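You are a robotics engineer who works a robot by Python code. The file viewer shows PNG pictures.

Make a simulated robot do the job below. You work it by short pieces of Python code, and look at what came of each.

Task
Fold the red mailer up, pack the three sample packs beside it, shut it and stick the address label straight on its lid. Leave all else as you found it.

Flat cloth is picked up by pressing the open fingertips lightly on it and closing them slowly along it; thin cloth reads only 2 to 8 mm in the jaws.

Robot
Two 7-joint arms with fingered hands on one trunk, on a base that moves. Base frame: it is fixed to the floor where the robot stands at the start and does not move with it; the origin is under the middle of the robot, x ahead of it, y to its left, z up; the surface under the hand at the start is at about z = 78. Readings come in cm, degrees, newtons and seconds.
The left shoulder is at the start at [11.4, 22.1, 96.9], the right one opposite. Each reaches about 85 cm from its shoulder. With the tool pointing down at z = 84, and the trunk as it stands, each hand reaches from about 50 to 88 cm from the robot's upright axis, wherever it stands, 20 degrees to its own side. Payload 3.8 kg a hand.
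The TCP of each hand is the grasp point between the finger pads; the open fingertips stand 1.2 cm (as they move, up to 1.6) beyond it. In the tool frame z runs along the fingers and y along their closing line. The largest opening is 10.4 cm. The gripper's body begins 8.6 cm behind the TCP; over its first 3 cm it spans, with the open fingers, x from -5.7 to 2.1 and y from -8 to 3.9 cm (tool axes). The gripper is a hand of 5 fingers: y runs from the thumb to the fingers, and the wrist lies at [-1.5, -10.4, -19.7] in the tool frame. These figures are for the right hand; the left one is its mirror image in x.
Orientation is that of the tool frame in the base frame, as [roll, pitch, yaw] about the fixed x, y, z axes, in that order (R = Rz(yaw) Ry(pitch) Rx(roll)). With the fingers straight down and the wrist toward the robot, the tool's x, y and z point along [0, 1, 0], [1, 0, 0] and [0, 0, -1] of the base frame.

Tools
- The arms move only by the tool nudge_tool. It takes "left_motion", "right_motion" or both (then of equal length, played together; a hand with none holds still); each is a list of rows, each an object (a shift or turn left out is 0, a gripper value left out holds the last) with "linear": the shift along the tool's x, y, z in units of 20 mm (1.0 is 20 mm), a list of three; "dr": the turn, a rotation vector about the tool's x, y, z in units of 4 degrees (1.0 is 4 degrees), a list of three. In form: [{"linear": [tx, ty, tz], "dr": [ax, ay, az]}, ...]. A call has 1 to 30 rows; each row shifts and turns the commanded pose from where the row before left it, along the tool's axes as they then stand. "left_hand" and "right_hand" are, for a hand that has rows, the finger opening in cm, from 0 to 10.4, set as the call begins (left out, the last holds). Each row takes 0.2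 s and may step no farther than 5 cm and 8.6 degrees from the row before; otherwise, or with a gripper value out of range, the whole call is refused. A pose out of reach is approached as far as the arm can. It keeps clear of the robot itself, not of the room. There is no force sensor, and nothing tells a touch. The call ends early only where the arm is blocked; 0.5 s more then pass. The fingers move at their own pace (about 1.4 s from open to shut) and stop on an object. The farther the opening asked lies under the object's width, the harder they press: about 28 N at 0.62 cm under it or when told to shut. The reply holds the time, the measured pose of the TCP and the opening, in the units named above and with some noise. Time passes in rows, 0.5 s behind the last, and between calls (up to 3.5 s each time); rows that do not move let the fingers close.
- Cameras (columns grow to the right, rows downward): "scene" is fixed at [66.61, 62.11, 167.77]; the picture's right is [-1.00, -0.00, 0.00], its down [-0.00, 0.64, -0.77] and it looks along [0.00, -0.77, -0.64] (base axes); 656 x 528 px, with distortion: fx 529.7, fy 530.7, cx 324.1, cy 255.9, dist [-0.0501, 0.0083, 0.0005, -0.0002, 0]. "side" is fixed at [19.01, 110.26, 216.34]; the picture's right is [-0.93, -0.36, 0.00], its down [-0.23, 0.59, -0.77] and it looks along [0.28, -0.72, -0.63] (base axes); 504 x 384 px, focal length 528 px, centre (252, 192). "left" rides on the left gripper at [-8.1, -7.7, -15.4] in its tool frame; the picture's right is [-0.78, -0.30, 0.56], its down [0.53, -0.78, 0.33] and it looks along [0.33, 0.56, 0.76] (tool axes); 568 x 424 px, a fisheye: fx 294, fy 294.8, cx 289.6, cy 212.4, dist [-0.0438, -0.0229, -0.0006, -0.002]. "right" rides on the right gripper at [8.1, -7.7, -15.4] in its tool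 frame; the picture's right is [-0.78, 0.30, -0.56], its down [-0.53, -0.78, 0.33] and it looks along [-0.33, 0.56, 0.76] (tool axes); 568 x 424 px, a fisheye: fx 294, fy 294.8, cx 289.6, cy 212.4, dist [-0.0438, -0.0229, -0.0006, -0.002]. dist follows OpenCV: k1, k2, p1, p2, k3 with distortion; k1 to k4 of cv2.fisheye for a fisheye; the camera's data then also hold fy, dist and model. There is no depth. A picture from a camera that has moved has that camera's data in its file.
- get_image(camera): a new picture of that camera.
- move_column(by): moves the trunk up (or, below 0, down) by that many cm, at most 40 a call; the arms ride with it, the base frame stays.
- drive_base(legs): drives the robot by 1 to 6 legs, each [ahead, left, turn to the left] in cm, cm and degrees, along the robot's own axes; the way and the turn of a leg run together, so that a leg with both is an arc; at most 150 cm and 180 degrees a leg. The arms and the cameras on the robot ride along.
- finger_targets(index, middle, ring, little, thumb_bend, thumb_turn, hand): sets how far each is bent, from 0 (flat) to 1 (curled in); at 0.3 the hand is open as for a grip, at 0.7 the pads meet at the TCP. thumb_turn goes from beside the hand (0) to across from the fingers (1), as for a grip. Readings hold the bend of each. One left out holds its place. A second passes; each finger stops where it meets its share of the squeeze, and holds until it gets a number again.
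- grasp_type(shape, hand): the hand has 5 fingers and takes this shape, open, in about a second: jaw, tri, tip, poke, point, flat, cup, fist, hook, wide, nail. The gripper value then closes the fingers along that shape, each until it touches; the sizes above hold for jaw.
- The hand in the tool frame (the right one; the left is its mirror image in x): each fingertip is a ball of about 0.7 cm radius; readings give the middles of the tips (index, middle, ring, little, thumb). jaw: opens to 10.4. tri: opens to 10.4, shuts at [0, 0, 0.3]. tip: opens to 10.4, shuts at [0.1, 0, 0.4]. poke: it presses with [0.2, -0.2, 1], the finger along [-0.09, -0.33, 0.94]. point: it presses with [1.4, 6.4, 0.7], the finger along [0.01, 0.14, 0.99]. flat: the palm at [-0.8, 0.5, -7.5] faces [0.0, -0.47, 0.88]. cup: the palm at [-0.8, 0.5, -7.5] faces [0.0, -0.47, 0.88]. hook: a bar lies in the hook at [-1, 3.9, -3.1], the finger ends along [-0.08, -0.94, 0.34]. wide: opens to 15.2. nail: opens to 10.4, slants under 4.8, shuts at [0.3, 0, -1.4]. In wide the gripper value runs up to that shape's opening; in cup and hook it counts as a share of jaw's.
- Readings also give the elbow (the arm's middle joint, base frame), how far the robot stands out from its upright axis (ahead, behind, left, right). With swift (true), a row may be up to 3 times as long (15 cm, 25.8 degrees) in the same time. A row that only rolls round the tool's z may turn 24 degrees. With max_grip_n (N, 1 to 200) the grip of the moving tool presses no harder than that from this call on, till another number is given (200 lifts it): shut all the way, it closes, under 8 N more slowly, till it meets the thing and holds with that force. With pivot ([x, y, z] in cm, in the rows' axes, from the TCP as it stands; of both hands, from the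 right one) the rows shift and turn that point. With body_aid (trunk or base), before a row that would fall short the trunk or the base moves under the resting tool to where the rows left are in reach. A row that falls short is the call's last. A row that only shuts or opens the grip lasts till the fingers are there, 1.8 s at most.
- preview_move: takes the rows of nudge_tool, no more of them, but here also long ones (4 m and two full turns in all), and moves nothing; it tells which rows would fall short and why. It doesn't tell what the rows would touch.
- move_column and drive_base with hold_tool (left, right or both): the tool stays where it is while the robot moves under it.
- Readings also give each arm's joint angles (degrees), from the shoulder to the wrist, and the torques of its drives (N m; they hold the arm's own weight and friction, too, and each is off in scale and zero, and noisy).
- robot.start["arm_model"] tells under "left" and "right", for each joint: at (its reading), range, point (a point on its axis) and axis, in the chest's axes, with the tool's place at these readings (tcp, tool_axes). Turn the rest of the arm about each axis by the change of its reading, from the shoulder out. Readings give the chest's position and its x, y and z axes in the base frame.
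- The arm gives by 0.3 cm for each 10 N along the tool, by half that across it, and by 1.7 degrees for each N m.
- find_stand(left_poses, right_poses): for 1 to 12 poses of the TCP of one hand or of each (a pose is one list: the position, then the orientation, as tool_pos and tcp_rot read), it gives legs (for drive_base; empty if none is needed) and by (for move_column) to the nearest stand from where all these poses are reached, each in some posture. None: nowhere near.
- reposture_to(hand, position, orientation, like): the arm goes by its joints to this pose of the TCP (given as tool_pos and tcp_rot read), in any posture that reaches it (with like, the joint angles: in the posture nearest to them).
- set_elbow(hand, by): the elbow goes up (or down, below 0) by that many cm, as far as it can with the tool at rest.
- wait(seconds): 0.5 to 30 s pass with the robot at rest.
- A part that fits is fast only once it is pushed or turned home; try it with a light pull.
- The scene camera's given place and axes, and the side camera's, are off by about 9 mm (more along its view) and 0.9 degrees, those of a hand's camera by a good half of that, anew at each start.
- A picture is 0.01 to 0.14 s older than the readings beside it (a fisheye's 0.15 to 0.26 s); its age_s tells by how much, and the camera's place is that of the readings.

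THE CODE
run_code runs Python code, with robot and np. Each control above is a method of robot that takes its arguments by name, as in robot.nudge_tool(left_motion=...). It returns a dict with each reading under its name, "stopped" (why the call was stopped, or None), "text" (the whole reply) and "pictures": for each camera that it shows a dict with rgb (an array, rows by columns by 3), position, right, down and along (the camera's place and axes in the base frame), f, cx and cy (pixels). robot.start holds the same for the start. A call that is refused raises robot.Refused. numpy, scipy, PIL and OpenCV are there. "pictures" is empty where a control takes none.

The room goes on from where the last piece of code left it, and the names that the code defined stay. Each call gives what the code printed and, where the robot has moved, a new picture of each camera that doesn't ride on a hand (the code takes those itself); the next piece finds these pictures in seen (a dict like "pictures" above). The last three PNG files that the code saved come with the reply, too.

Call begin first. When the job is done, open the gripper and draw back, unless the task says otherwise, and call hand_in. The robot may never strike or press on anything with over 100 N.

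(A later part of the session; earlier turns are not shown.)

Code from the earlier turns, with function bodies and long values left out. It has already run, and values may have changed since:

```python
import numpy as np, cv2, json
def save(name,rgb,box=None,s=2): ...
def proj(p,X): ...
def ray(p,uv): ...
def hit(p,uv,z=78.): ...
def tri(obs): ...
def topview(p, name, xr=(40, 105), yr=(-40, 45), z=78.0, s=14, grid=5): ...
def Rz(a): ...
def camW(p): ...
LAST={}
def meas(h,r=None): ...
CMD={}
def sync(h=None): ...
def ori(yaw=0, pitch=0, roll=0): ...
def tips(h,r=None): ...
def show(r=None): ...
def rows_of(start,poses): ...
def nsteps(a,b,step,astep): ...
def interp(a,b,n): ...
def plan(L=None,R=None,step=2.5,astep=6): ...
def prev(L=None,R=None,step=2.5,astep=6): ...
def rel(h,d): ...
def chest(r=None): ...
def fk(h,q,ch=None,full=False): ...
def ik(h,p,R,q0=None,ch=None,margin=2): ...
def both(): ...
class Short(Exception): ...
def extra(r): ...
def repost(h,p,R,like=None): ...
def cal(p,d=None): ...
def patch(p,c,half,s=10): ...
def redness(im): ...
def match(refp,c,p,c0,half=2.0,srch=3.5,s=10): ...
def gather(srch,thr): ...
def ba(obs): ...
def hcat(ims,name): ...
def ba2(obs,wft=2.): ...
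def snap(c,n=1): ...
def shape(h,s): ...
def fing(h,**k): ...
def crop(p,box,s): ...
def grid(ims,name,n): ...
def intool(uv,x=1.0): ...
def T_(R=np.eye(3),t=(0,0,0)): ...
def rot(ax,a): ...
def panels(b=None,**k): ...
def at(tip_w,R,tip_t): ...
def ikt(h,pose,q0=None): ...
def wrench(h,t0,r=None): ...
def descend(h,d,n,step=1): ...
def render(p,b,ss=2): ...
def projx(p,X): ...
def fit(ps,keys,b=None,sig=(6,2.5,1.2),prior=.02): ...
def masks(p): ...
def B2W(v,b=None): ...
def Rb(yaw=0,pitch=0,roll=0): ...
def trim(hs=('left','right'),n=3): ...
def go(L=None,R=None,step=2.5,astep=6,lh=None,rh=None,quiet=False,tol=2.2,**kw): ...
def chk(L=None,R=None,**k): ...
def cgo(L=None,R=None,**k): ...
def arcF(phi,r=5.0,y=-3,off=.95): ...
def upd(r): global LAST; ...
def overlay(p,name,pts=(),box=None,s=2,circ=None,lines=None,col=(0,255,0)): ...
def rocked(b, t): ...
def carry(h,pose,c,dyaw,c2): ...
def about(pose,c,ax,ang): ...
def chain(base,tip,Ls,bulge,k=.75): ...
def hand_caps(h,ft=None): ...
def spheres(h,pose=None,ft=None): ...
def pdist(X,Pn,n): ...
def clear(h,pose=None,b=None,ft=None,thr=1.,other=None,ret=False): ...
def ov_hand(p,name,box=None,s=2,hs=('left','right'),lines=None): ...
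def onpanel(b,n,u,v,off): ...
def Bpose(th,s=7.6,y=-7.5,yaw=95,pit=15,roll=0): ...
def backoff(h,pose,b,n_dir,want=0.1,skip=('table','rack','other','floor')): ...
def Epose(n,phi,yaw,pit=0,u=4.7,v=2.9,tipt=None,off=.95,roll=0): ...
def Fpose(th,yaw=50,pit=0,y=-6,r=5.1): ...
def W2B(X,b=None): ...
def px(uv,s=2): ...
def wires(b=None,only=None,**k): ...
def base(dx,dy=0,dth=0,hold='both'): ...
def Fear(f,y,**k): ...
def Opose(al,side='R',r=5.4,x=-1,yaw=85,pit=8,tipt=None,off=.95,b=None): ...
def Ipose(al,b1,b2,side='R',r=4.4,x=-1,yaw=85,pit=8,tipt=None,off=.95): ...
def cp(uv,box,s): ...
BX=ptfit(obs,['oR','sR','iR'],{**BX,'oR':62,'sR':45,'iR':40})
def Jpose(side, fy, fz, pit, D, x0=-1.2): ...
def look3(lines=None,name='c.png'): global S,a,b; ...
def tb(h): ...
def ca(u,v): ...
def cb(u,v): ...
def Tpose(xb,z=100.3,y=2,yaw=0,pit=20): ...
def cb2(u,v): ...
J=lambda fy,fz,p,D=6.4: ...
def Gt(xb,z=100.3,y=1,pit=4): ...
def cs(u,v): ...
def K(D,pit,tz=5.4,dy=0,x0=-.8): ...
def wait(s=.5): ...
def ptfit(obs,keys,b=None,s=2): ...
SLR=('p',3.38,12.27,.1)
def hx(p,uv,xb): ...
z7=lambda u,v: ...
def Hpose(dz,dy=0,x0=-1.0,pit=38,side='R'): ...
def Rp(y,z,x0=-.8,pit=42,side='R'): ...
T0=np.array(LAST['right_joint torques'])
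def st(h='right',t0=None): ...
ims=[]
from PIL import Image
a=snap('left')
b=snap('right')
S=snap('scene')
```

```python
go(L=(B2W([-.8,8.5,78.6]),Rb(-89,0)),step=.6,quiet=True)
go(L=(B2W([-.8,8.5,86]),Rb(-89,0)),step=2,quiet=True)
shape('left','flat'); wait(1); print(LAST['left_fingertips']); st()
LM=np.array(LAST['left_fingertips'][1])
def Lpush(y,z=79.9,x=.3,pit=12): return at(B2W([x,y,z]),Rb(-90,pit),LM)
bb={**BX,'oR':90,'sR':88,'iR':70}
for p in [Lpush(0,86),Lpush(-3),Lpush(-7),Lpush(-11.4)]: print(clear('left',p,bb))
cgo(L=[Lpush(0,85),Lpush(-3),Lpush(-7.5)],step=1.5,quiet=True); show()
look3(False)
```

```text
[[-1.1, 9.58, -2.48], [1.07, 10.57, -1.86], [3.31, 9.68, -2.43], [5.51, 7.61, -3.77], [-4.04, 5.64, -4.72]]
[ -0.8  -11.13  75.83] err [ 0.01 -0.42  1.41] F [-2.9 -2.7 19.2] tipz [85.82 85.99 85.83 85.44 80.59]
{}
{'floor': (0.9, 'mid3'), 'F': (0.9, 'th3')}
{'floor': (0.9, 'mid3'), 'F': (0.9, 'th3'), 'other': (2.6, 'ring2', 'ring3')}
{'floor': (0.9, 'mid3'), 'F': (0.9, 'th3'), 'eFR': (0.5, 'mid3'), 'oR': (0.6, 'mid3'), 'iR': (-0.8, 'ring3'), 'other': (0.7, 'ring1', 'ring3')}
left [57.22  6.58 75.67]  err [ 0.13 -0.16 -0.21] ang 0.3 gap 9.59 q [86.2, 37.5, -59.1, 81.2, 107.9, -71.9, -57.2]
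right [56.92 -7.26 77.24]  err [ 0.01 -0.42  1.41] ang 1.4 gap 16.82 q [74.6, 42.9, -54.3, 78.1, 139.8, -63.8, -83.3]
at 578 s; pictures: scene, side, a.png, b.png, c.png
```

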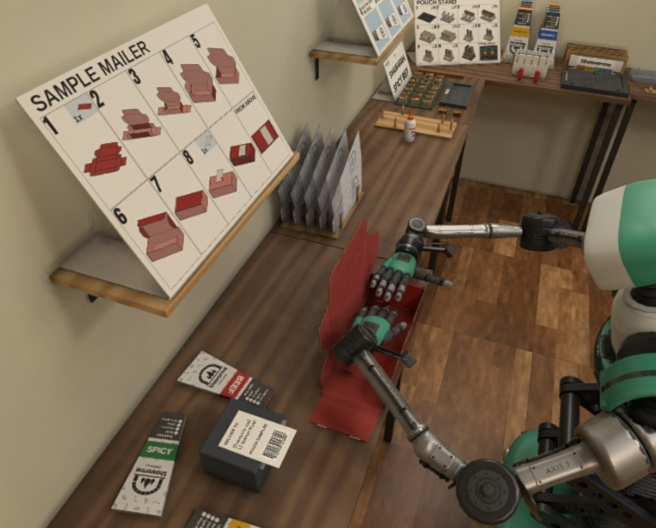

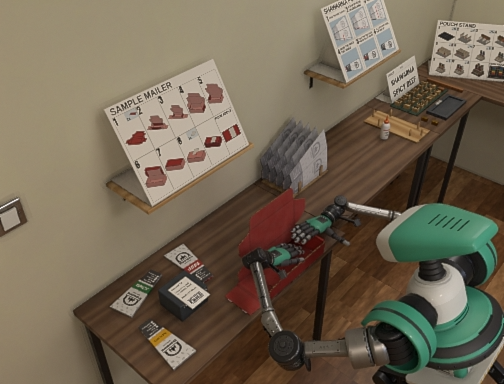

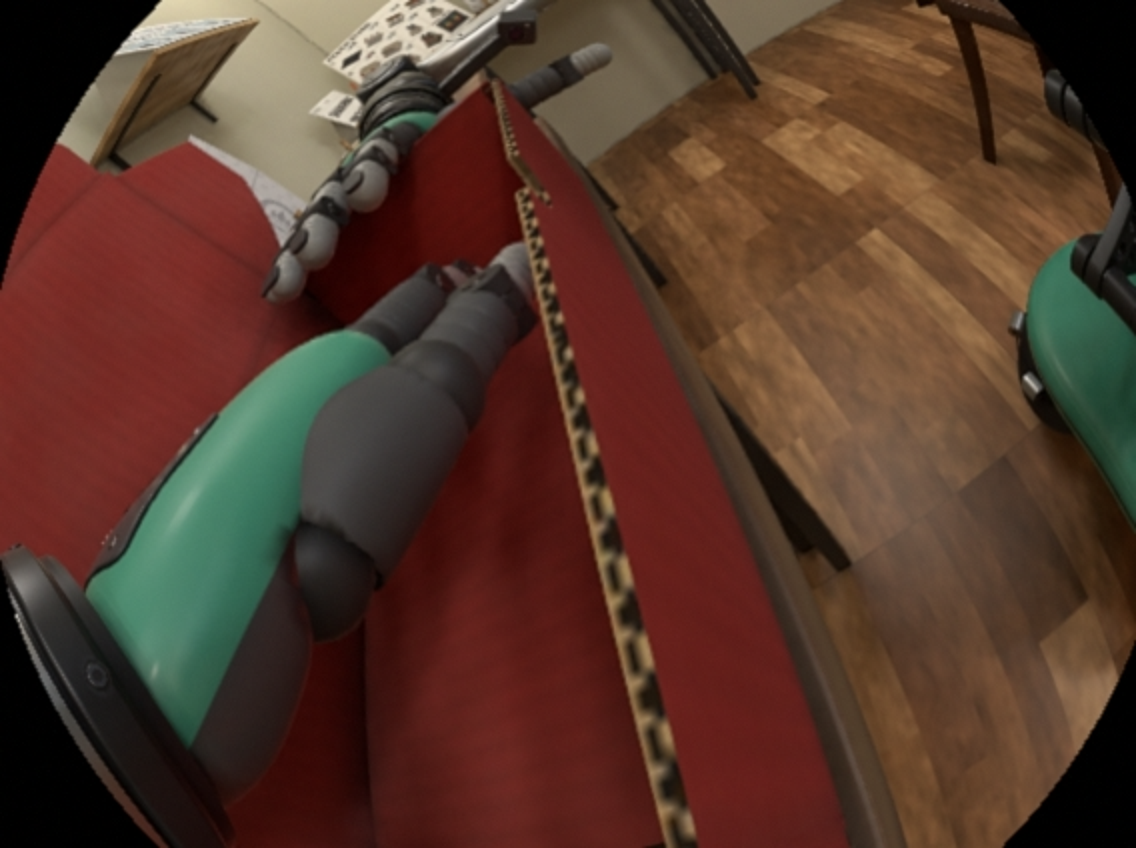

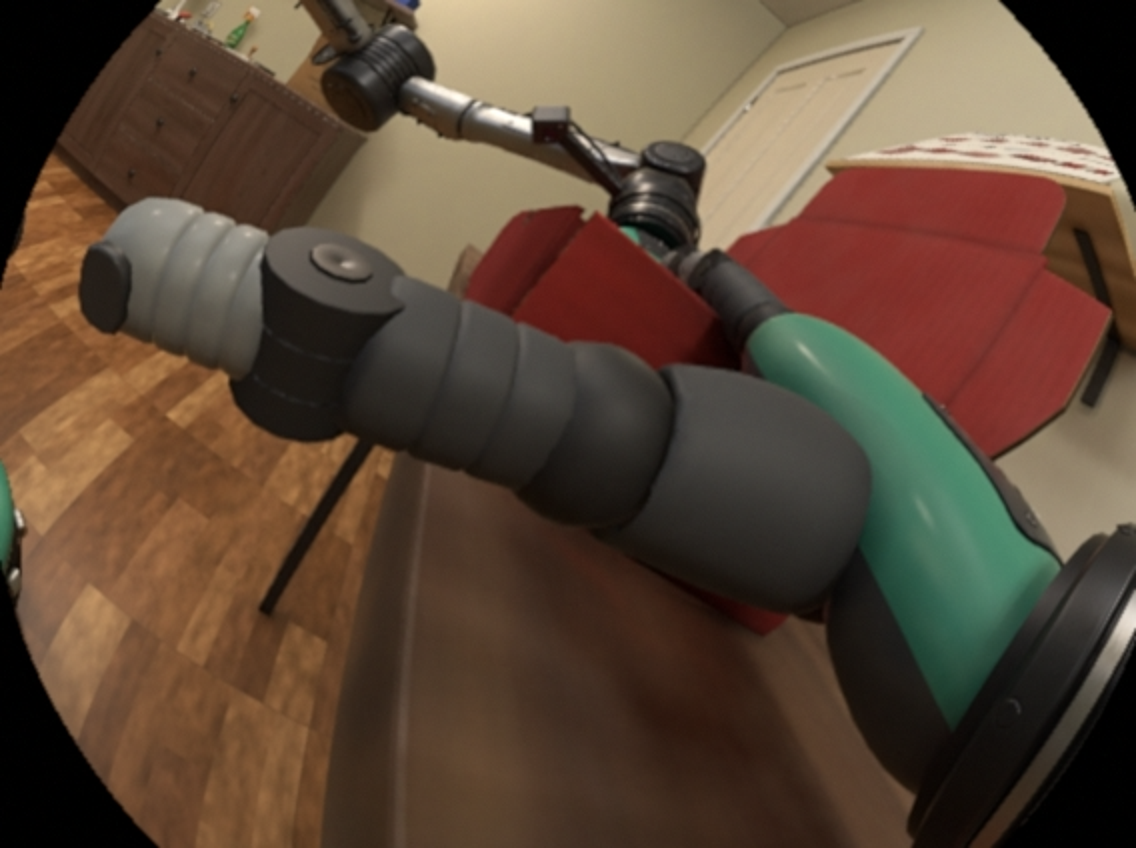

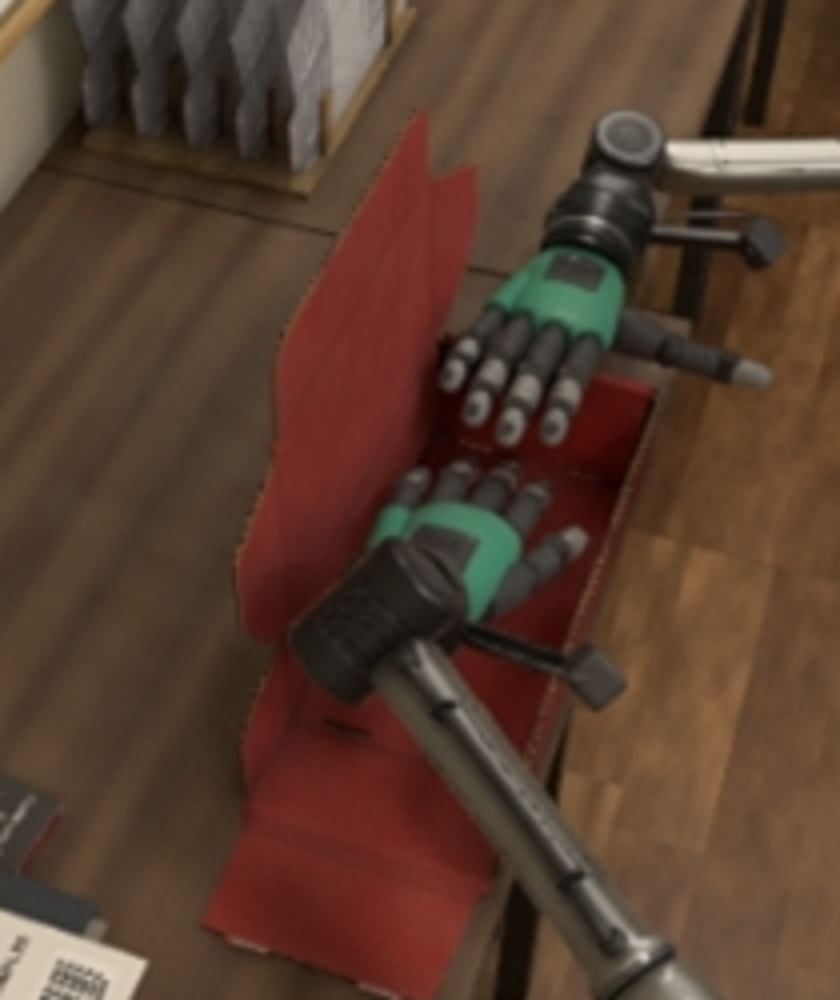

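```python
go(L=Lpush(-8.3),step=.4,quiet=True)
TL=np.array(LAST['left_joint torques'])
for y in (-9,-9.6,-10.1,-10.6,-11.0,-11.4,-11.8):
    go(L=Lpush(y),step=.3,quiet=True)
    print(y,'L',tb('left')[1],wrench('left',TL).round(1),'R',(meas('right')[0]-CMD['right'][0]).round(2),wrench('right',T0).round(1))
look3(False)
```

```text
-9 L [ 0.35 -9.07 79.85] [-0.6  0.9  0.1] R [ 0.01 -0.42  1.41] [-3.  -2.6 19.2]
-9.6 L [ 0.44 -9.54 79.74] [ 1.2 -1.  -0.6] R [ 0.01 -0.42  1.41] [-3.1 -2.6 18.9]
-10.1 L [  0.32 -10.16  79.83] [0.5 0.5 0.3] R [ 0.01 -0.42  1.41] [-1.9 -1.7 19.1]
-10.6 L [  0.4  -10.09  80.02] [0.4 6.  2.1] R [ 0.01 -0.16  1.28] [-2.3 -3.8 19.2]
-11.0 L [  0.36 -10.28  79.97] [-0.6 11.3  2.9] R [ 0.01 -0.17  1.29] [-2.9 -5.1 19. ]
-11.4 L [  0.27 -10.45  79.74] [-1.4 16.1  2.1] R [ 0.03 -0.21  1.31] [-2.  -4.8 18.5]
-11.8 L [  0.47 -10.95  79.78] [-0.7 17.6  0.1] R [ 0.19 -0.58  1.45] [ 0.6 -9.  18.1]
at 585 s; pictures: scene, side, a.png, b.png, c.png
```

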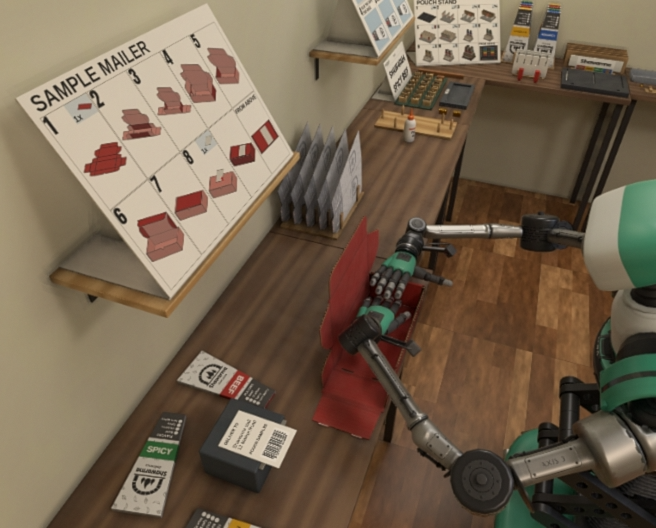

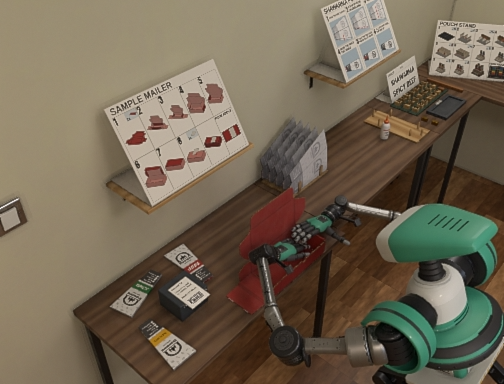

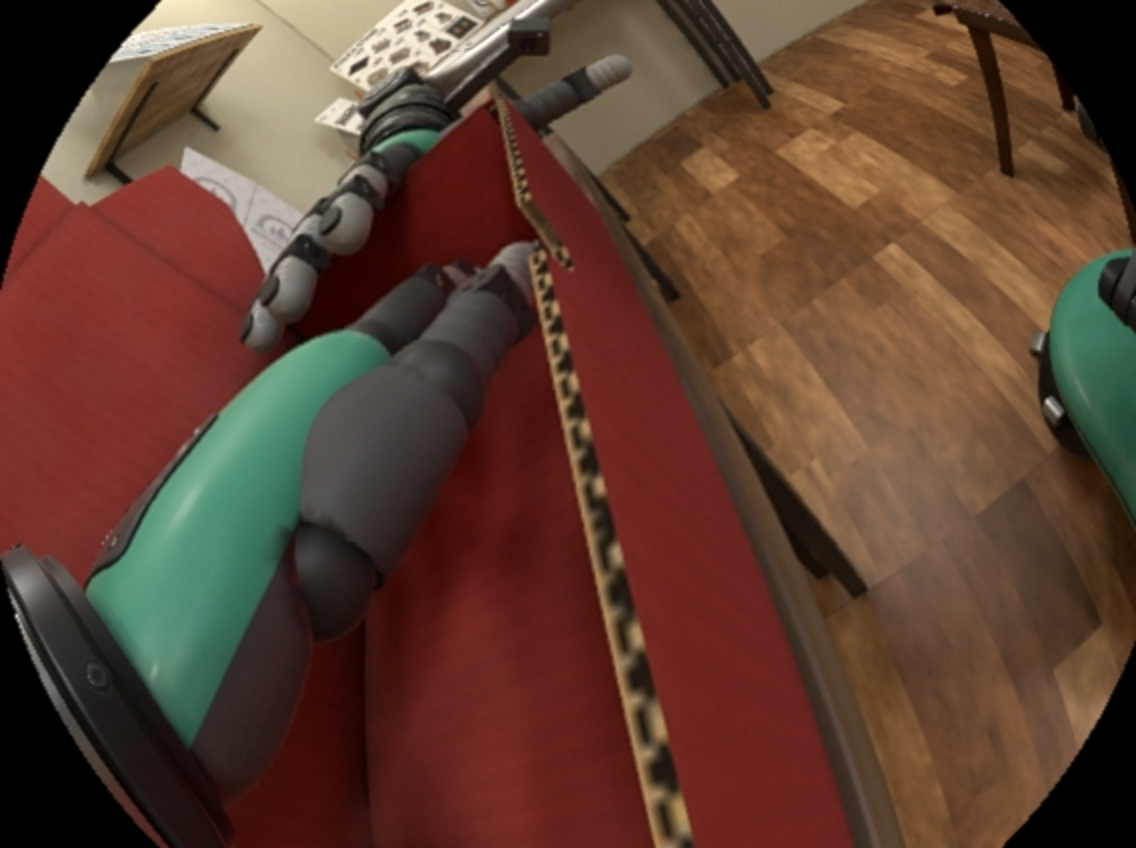

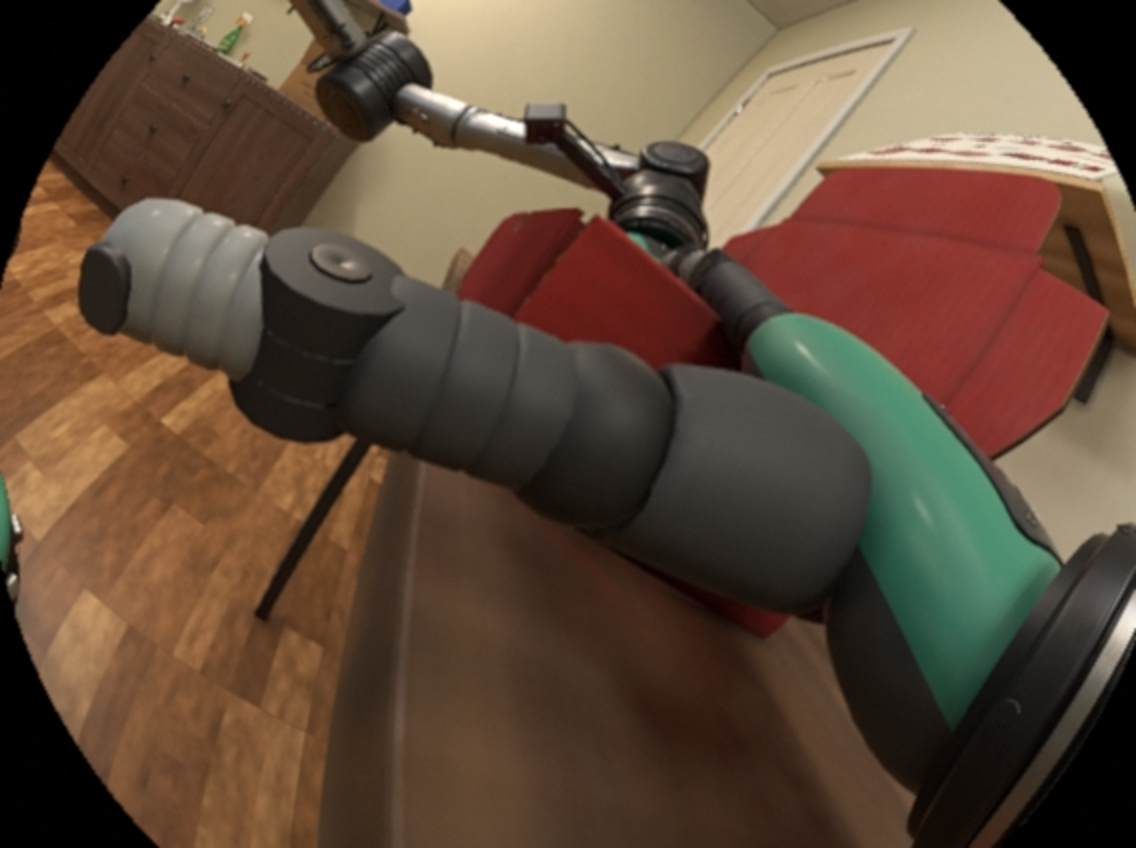

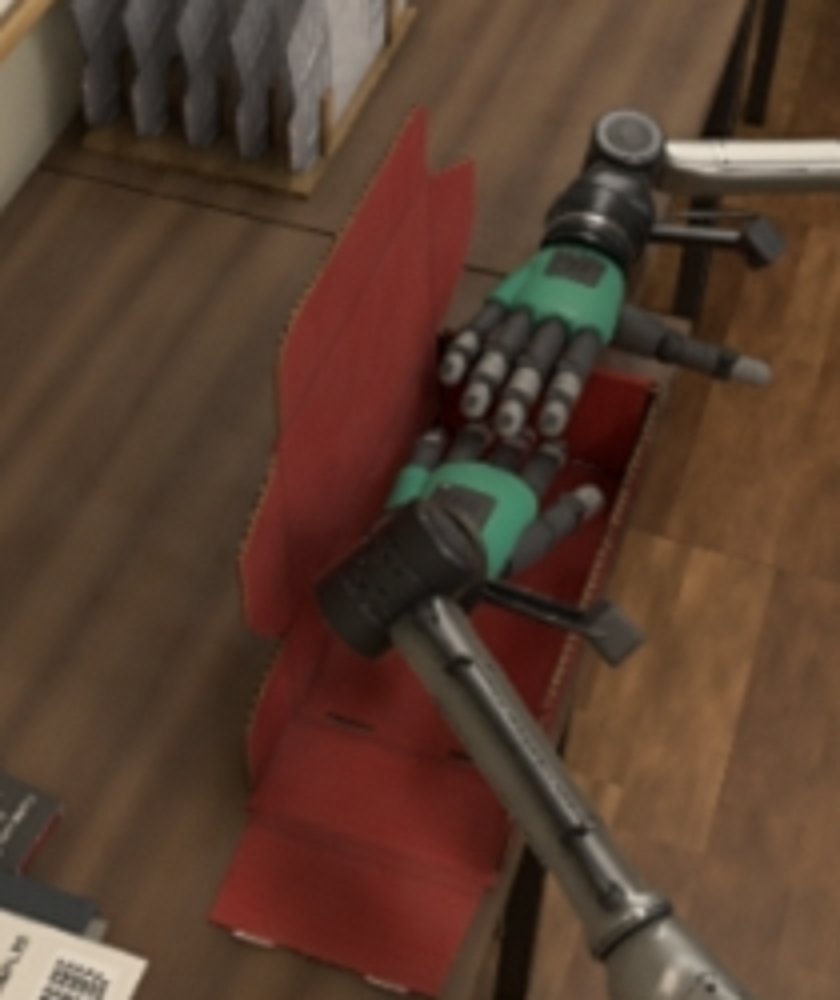

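```python
go(L=Lpush(-10.6),step=.4,quiet=True)
go(R=Rp(1.1,5.85),step=.35,quiet=True); st()
for y in (-10.9,-11.2,-11.5,-11.8,-12.1):
    go(L=Lpush(y),step=.3,quiet=True); FL=wrench('left',TL)
    print(y,'L',tb('left')[1],FL.round(1),'R',(meas('right')[0]-CMD['right'][0]).round(2),wrench('right',T0).round(1))
    if FL[1]>7: break
look3(False)
```

```text
[ -0.8  -11.53  77.08] err [ 0.13 -0.06  0.25] F [-0.5 -1.2  4.1] tipz [85.63 86.01 85.63 85.4  80.88]
-10.9 L [  0.71 -10.87  79.91] [-0.   2.6  0.4] R [ 0.13 -0.05  0.24] [ 0.1 -1.2  4.4]
-11.2 L [  0.48 -10.85  80.  ] [1.3 5.6 1.2] R [ 0.12 -0.03  0.29] [ 0.5 -1.4  5.3]
-11.5 L [  0.55 -11.02  79.97] [1.6 7.8 1.5] R [ 0.04 -0.24  0.43] [-0.1 -3.9  5.3]
at 591 s; pictures: scene, side, a.png, b.png, c.png
```

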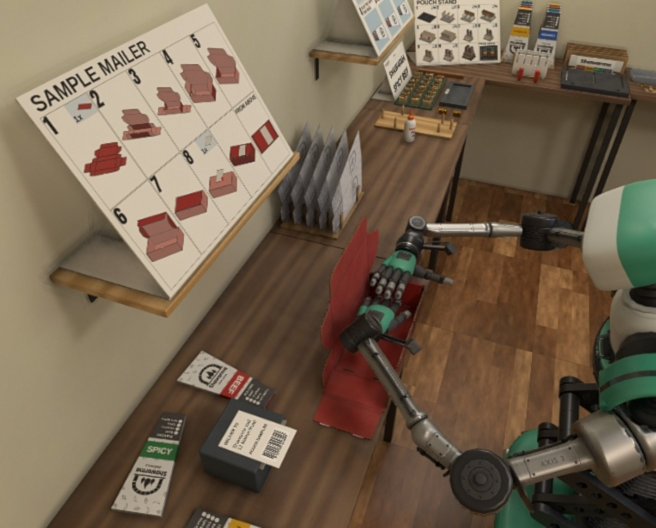

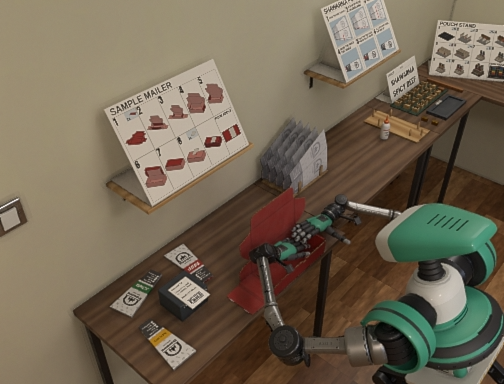

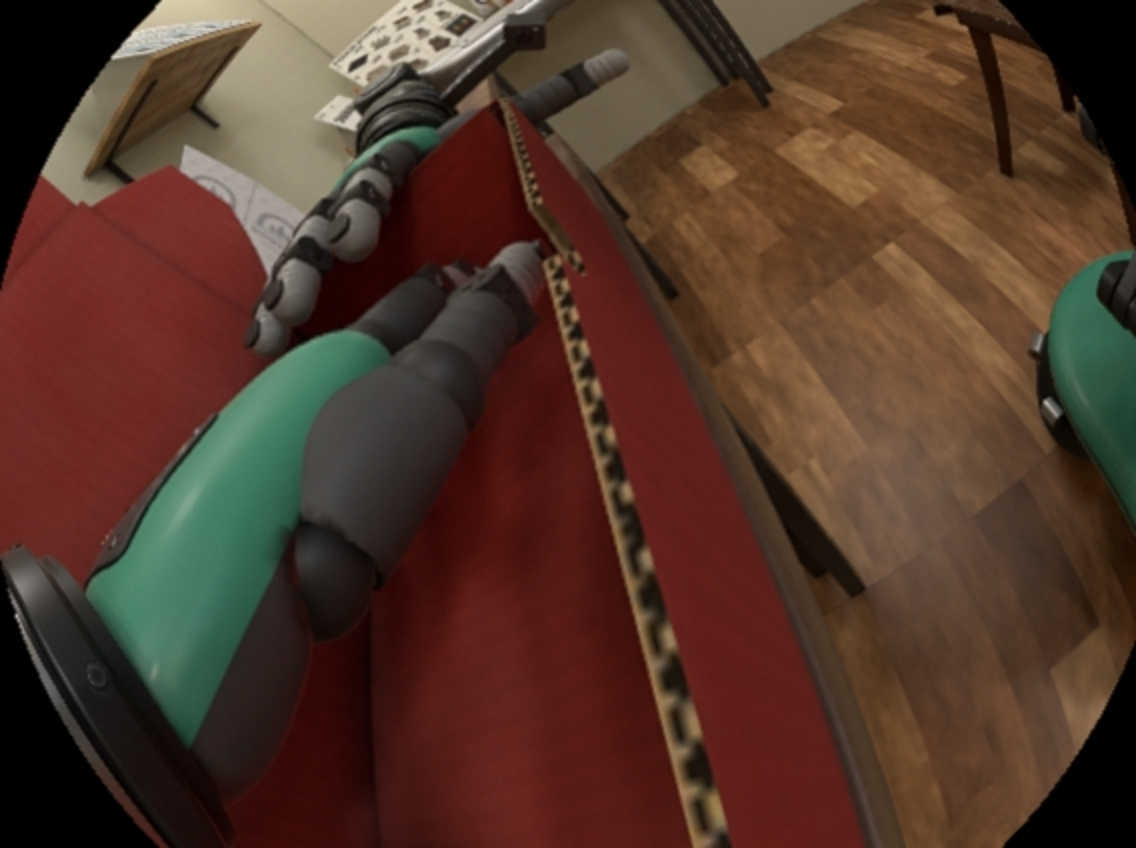

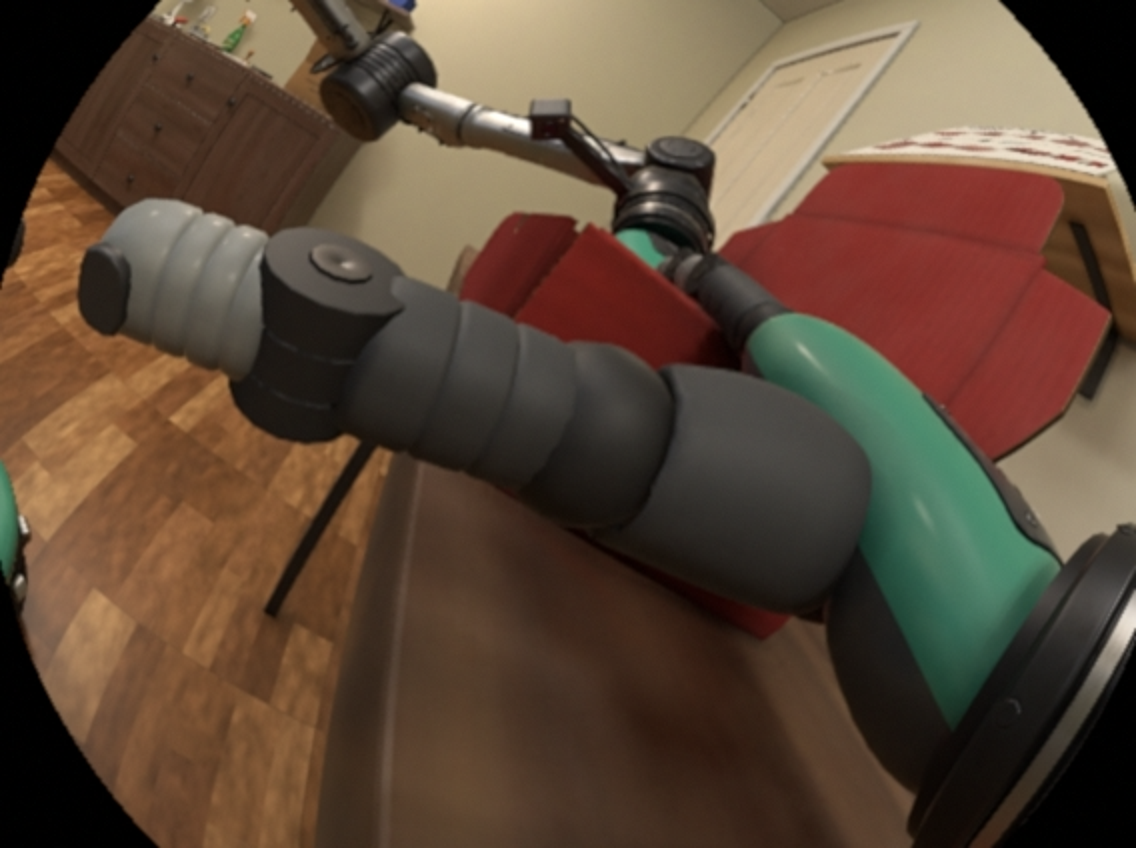

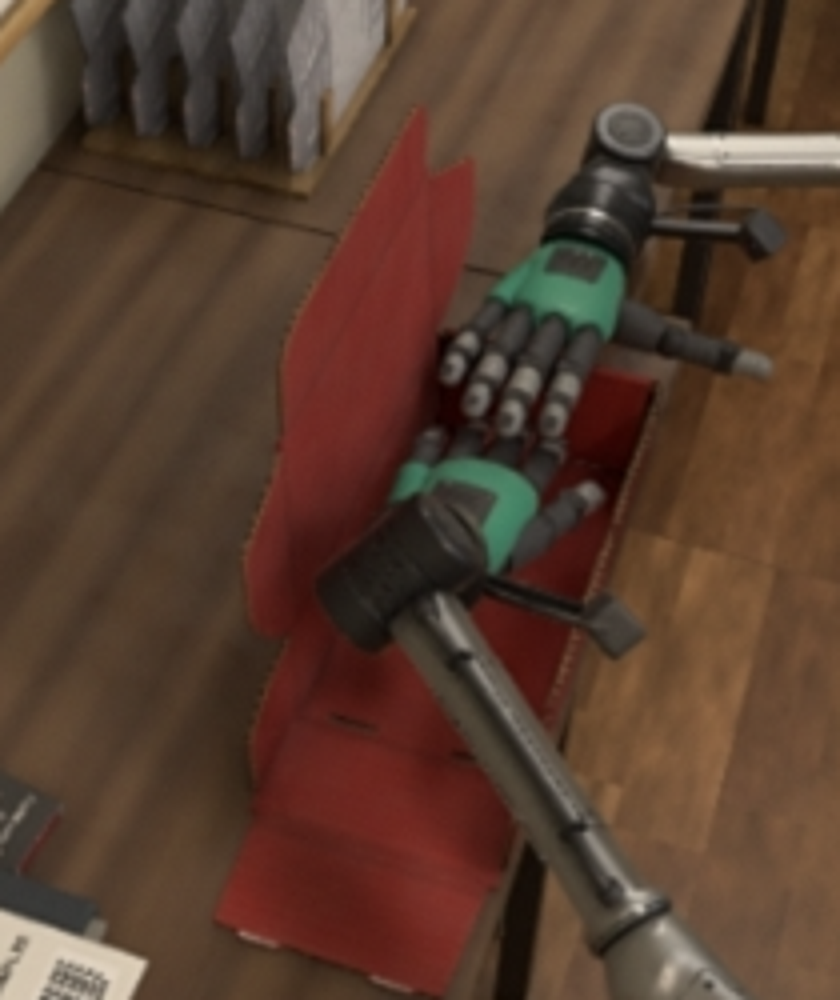

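```python
S=snap('scene'); S2=snap('scene'); S3=snap('scene')
Sm=dict(S); Sm['rgb']=((S['rgb'].astype(float)+S2['rgb']+S3['rgb'])/3)
obs=[(S,cs(215,916),'iL',('v',1)),(S,cs(443,997),'iL',('v',2)),(S,cs(502,882),'oL',('v',2)),(S,cs(354,721),'floor',SLR)]
b1=ptfit(obs,['x','y','yaw'],BX)
obs0=[(S,cs(203,924),'iL',('v',1)),(S,cs(430,1008),'iL',('v',2)),(S,cs(490,893),'oL',('v',2)),(S,cs(347,728),'floor',SLR)]
b0=ptfit(obs0,['x','y','yaw'],BX)
g=dict(Sm); g['rgb']=np.clip((Sm['rgb']/255)**.6*255*1.2,0,255).astype(np.uint8)
overlay(g,'c.png',[],(365,265,435,325),14,lines=wires({**b1,'oR':90,'sR':90,'iR':90},['floor','sR']))
save('b.png',g['rgb'],(365,265,435,325),14)
```

```text
{'x': 57.8, 'y': 3.36, 'yaw': -0.22} [-0.1  0.3  0.4 -0.4 -0.8  0.3  0.5 -0.2]
{'x': 57.83, 'y': 4.06, 'yaw': -1.07} [-0.2  0.1  0.4 -0.4 -0.4  0.3  0.3  0.1]
at 591 s; pictures: c.png, b.png
```

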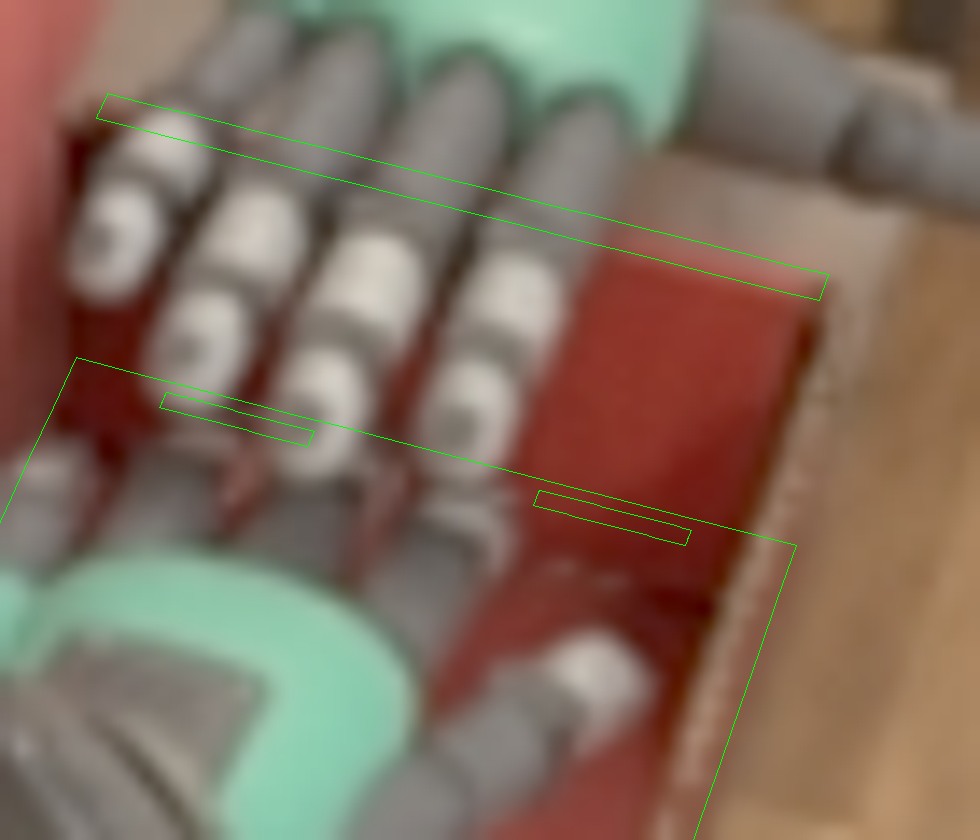

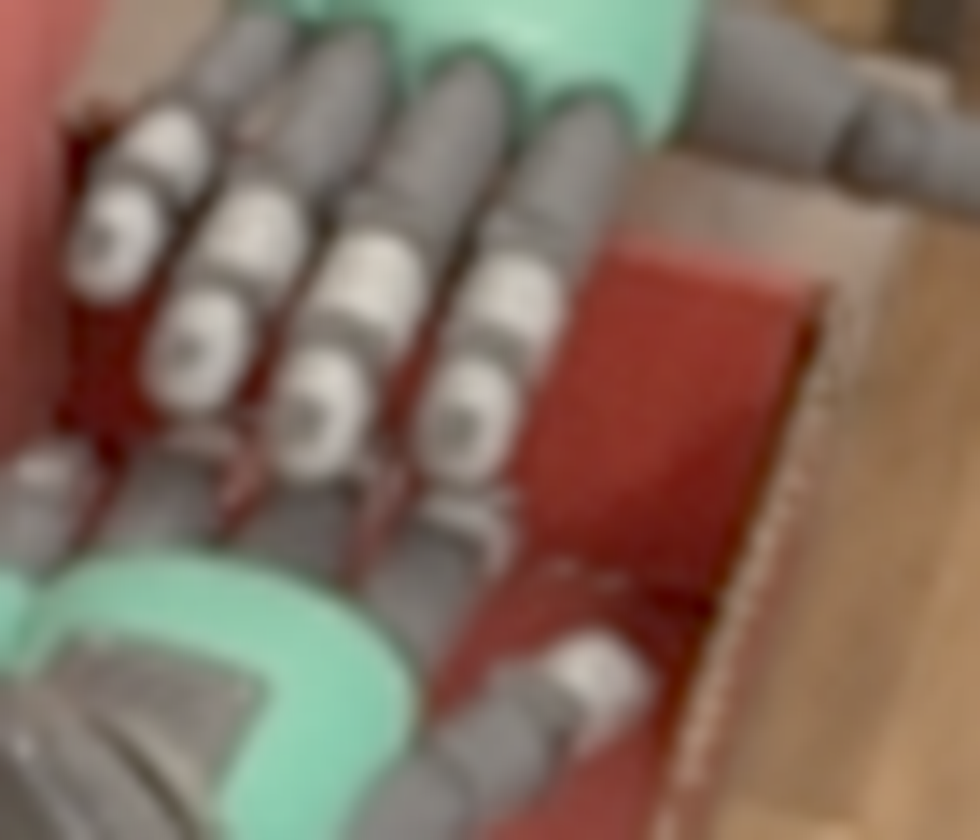

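```python
for y in (1.5,1.9,2.3,2.7,3.1):
    go(R=Rp(y,5.85+(y-1.1)*.115),step=.2,quiet=True); FL=wrench('left',TL); FR=wrench('right',T0)
    print(y,'L',tb('left')[1],FL.round(1),'R',(meas('right')[0]-CMD['right'][0]).round(2),FR.round(1))
    if FL[1]>16 or FR[1]<-16: break
def Savg(n=3):
    ps=[snap('scene') for i in range(n)]; g=dict(ps[0]); g['rgb']=np.clip((sum(p['rgb'].astype(float) for p in ps)/n/255)**.6*255*1.2,0,255).astype(np.uint8); return g
g=Savg(); save('c.png',g['rgb'],(365,265,435,325),14)
b=snap('right'); save('b.png',b['rgb'],(210,80,400,200),6)
overlay(g,'a.png',[],(260,190,470,450),4,lines=wires(b1,['floor','iL','oL']))
```

```text
1.5 L [  0.46 -11.03  80.04] [1.4 7.2 0.4] R [ 0.25 -0.3   0.3 ] [ 0.9 -6.4  6. ]
1.9 L [  0.47 -11.02  79.99] [ 1.6  7.1 -0.3] R [ 0.21 -0.35  0.43] [ 0.7 -4.8  5.6]
2.3 L [  0.6  -11.23  79.96] [ 1.2  7.9 -0.8] R [ 0.3  -0.32  0.42] [ 1.7 -5.6  6.2]
2.7 L [  0.64 -11.16  79.89] [ 2.1  7.3 -0.5] R [ 0.09 -0.51  0.45] [-0.8 -7.5  6.9]
3.1 L [  0.6  -11.24  80.08] [ 2.   7.8 -0.5] R [ 0.25 -0.57  0.44] [ -1.2 -11.5   8.3]
at 596 s; pictures: scene, side, c.png, b.png, a.png
```

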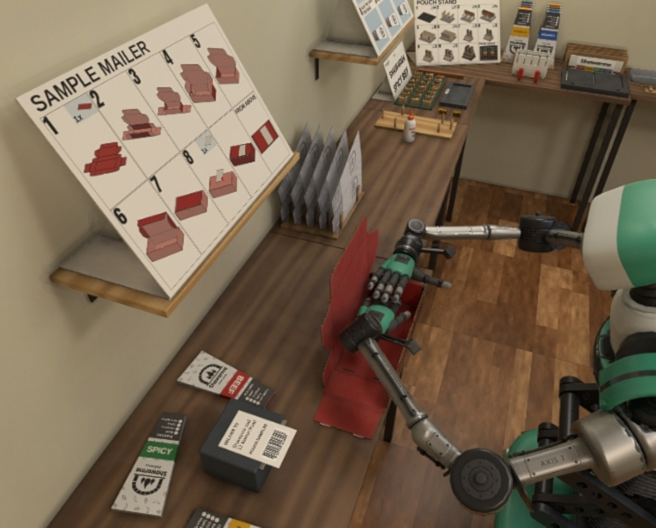

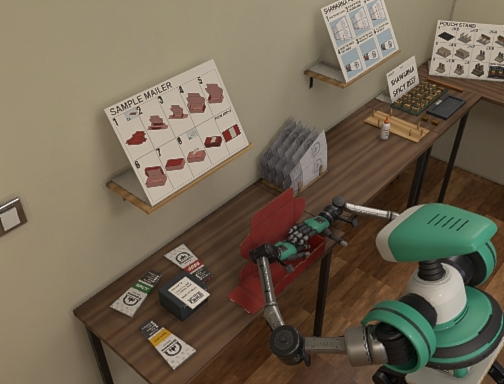

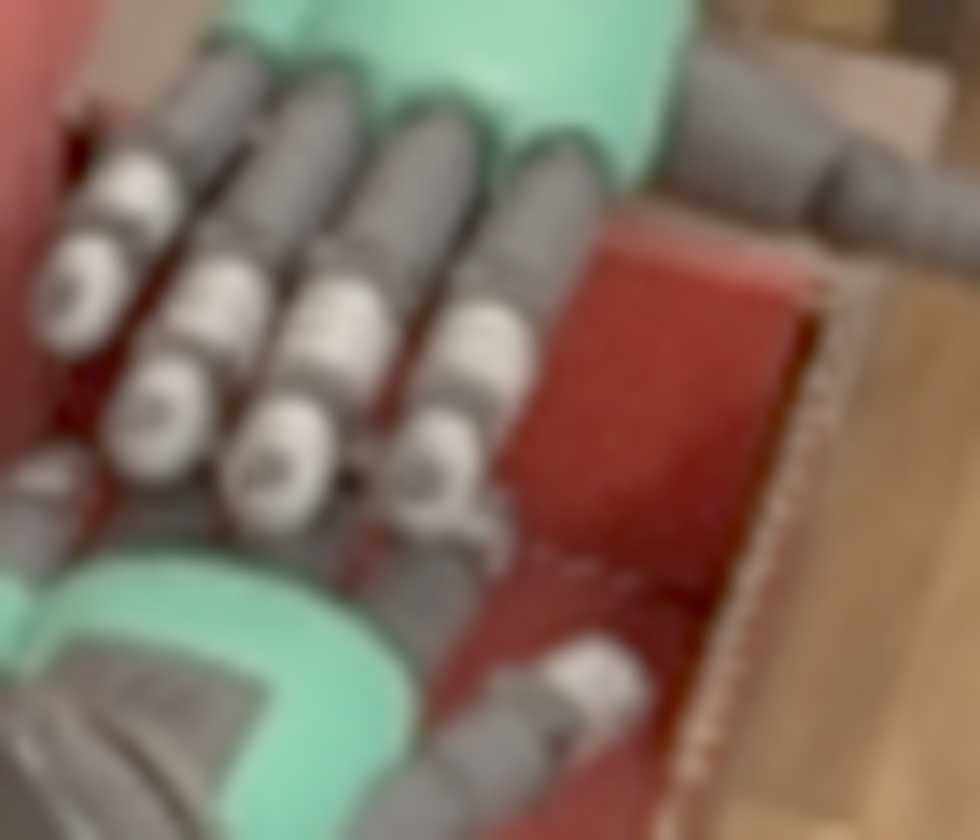

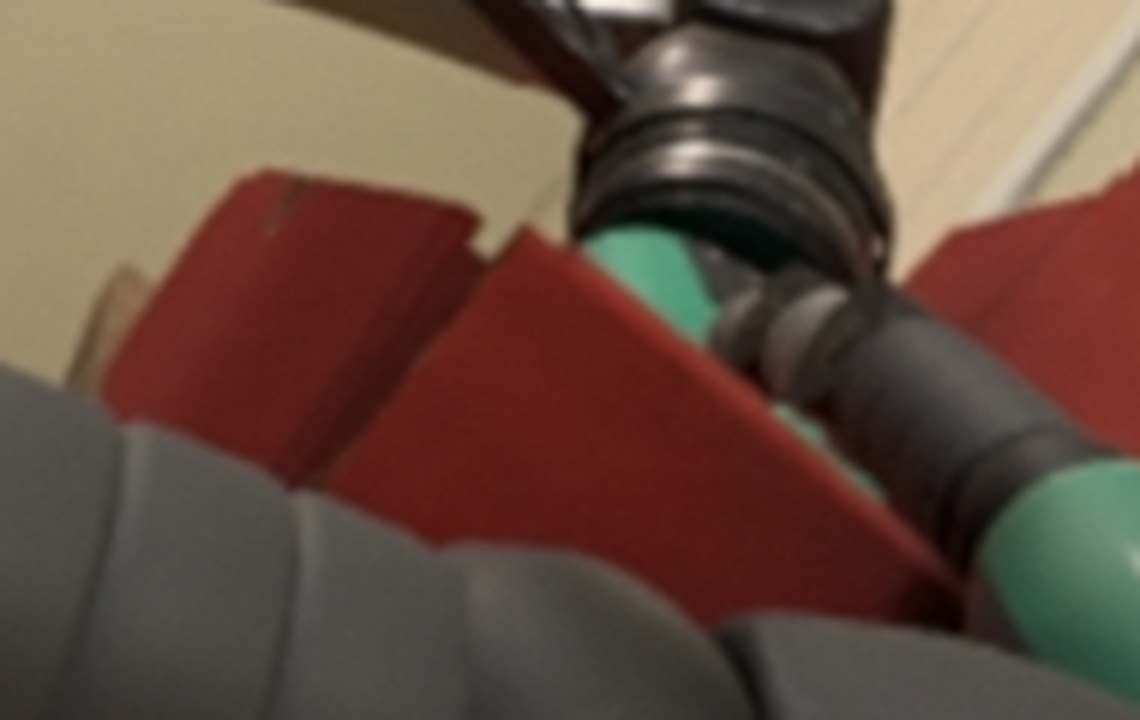

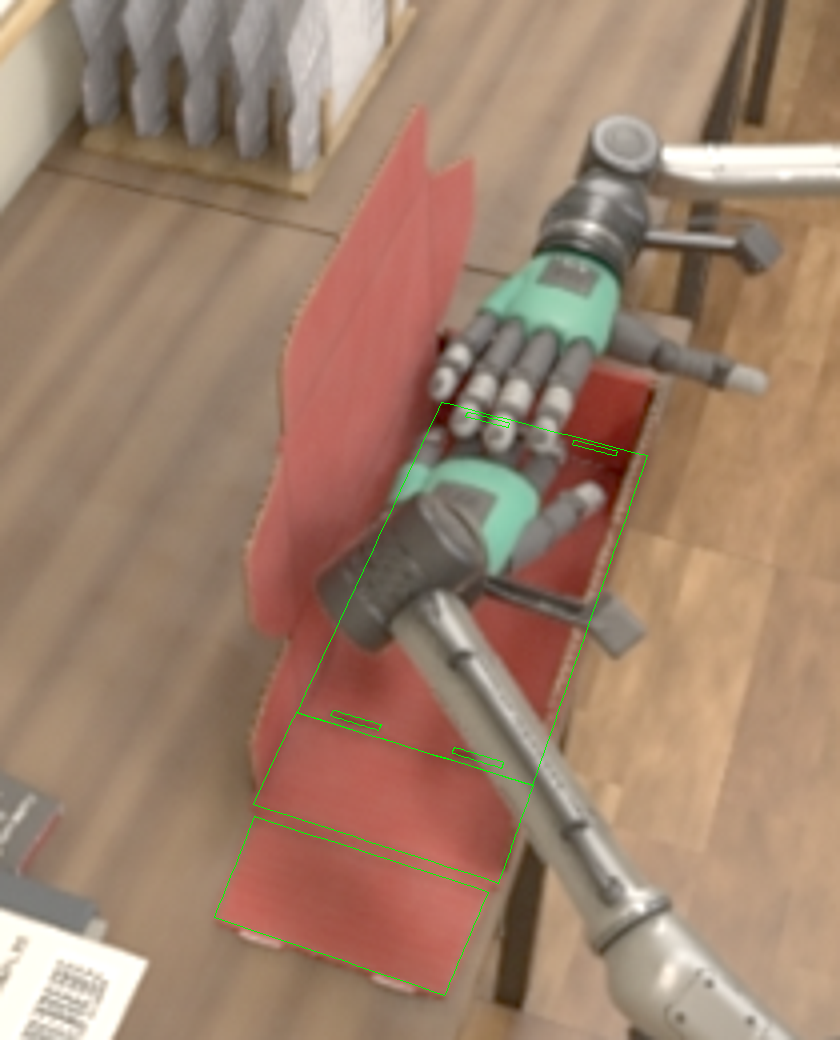

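```python
for y in (-11.8,-12.1,-12.4,-12.7,-13.0,-13.3):
    go(L=Lpush(y,79.7),step=.2,quiet=True); FL=wrench('left',TL); FR=wrench('right',T0)
    print(y,'L',tb('left')[1],FL.round(1),'R',(meas('right')[0]-CMD['right'][0]).round(2),FR.round(1))
    if FL[1]>20: break
g=Savg(); save('c.png',g['rgb'],(365,265,435,325),14)
b=snap('right'); save('b.png',b['rgb'],(210,80,400,200),6)
overlay(g,'a.png',[],(260,190,470,450),4,lines=wires(b1,['floor','iL','oL']))
```

```text
-11.8 L [  0.43 -11.07  80.01] [ 2.3 11.8  2.4] R [ 0.35 -0.42  0.44] [ -0.6 -11.1   7.6]
-12.1 L [  0.42 -11.29  79.92] [ 0.5 14.7  0.9] R [ 0.35 -0.41  0.46] [ 0.7 -9.9  7.7]
-12.4 L [  0.57 -11.8   80.05] [-0.3 12.5 -0. ] R [ 0.36 -0.44  0.48] [ -0.5 -10.8   8.2]
-12.7 L [  0.5  -12.05  79.9 ] [ 0.4 15.   1.1] R [ 0.34 -0.39  0.47] [ -0.6 -11.3   8. ]
-13.0 L [  0.55 -11.97  79.91] [ 0.7 16.8  2.9] R [ 0.15 -0.48  0.53] [  0.4 -11.    8.1]
-13.3 L [  0.56 -12.41  80.03] [ 0.4 19.   4. ] R [ 0.16 -0.38  0.53] [  0.7 -11.4   8.5]
at 601 s; pictures: scene, side, c.png, b.png, a.png
```

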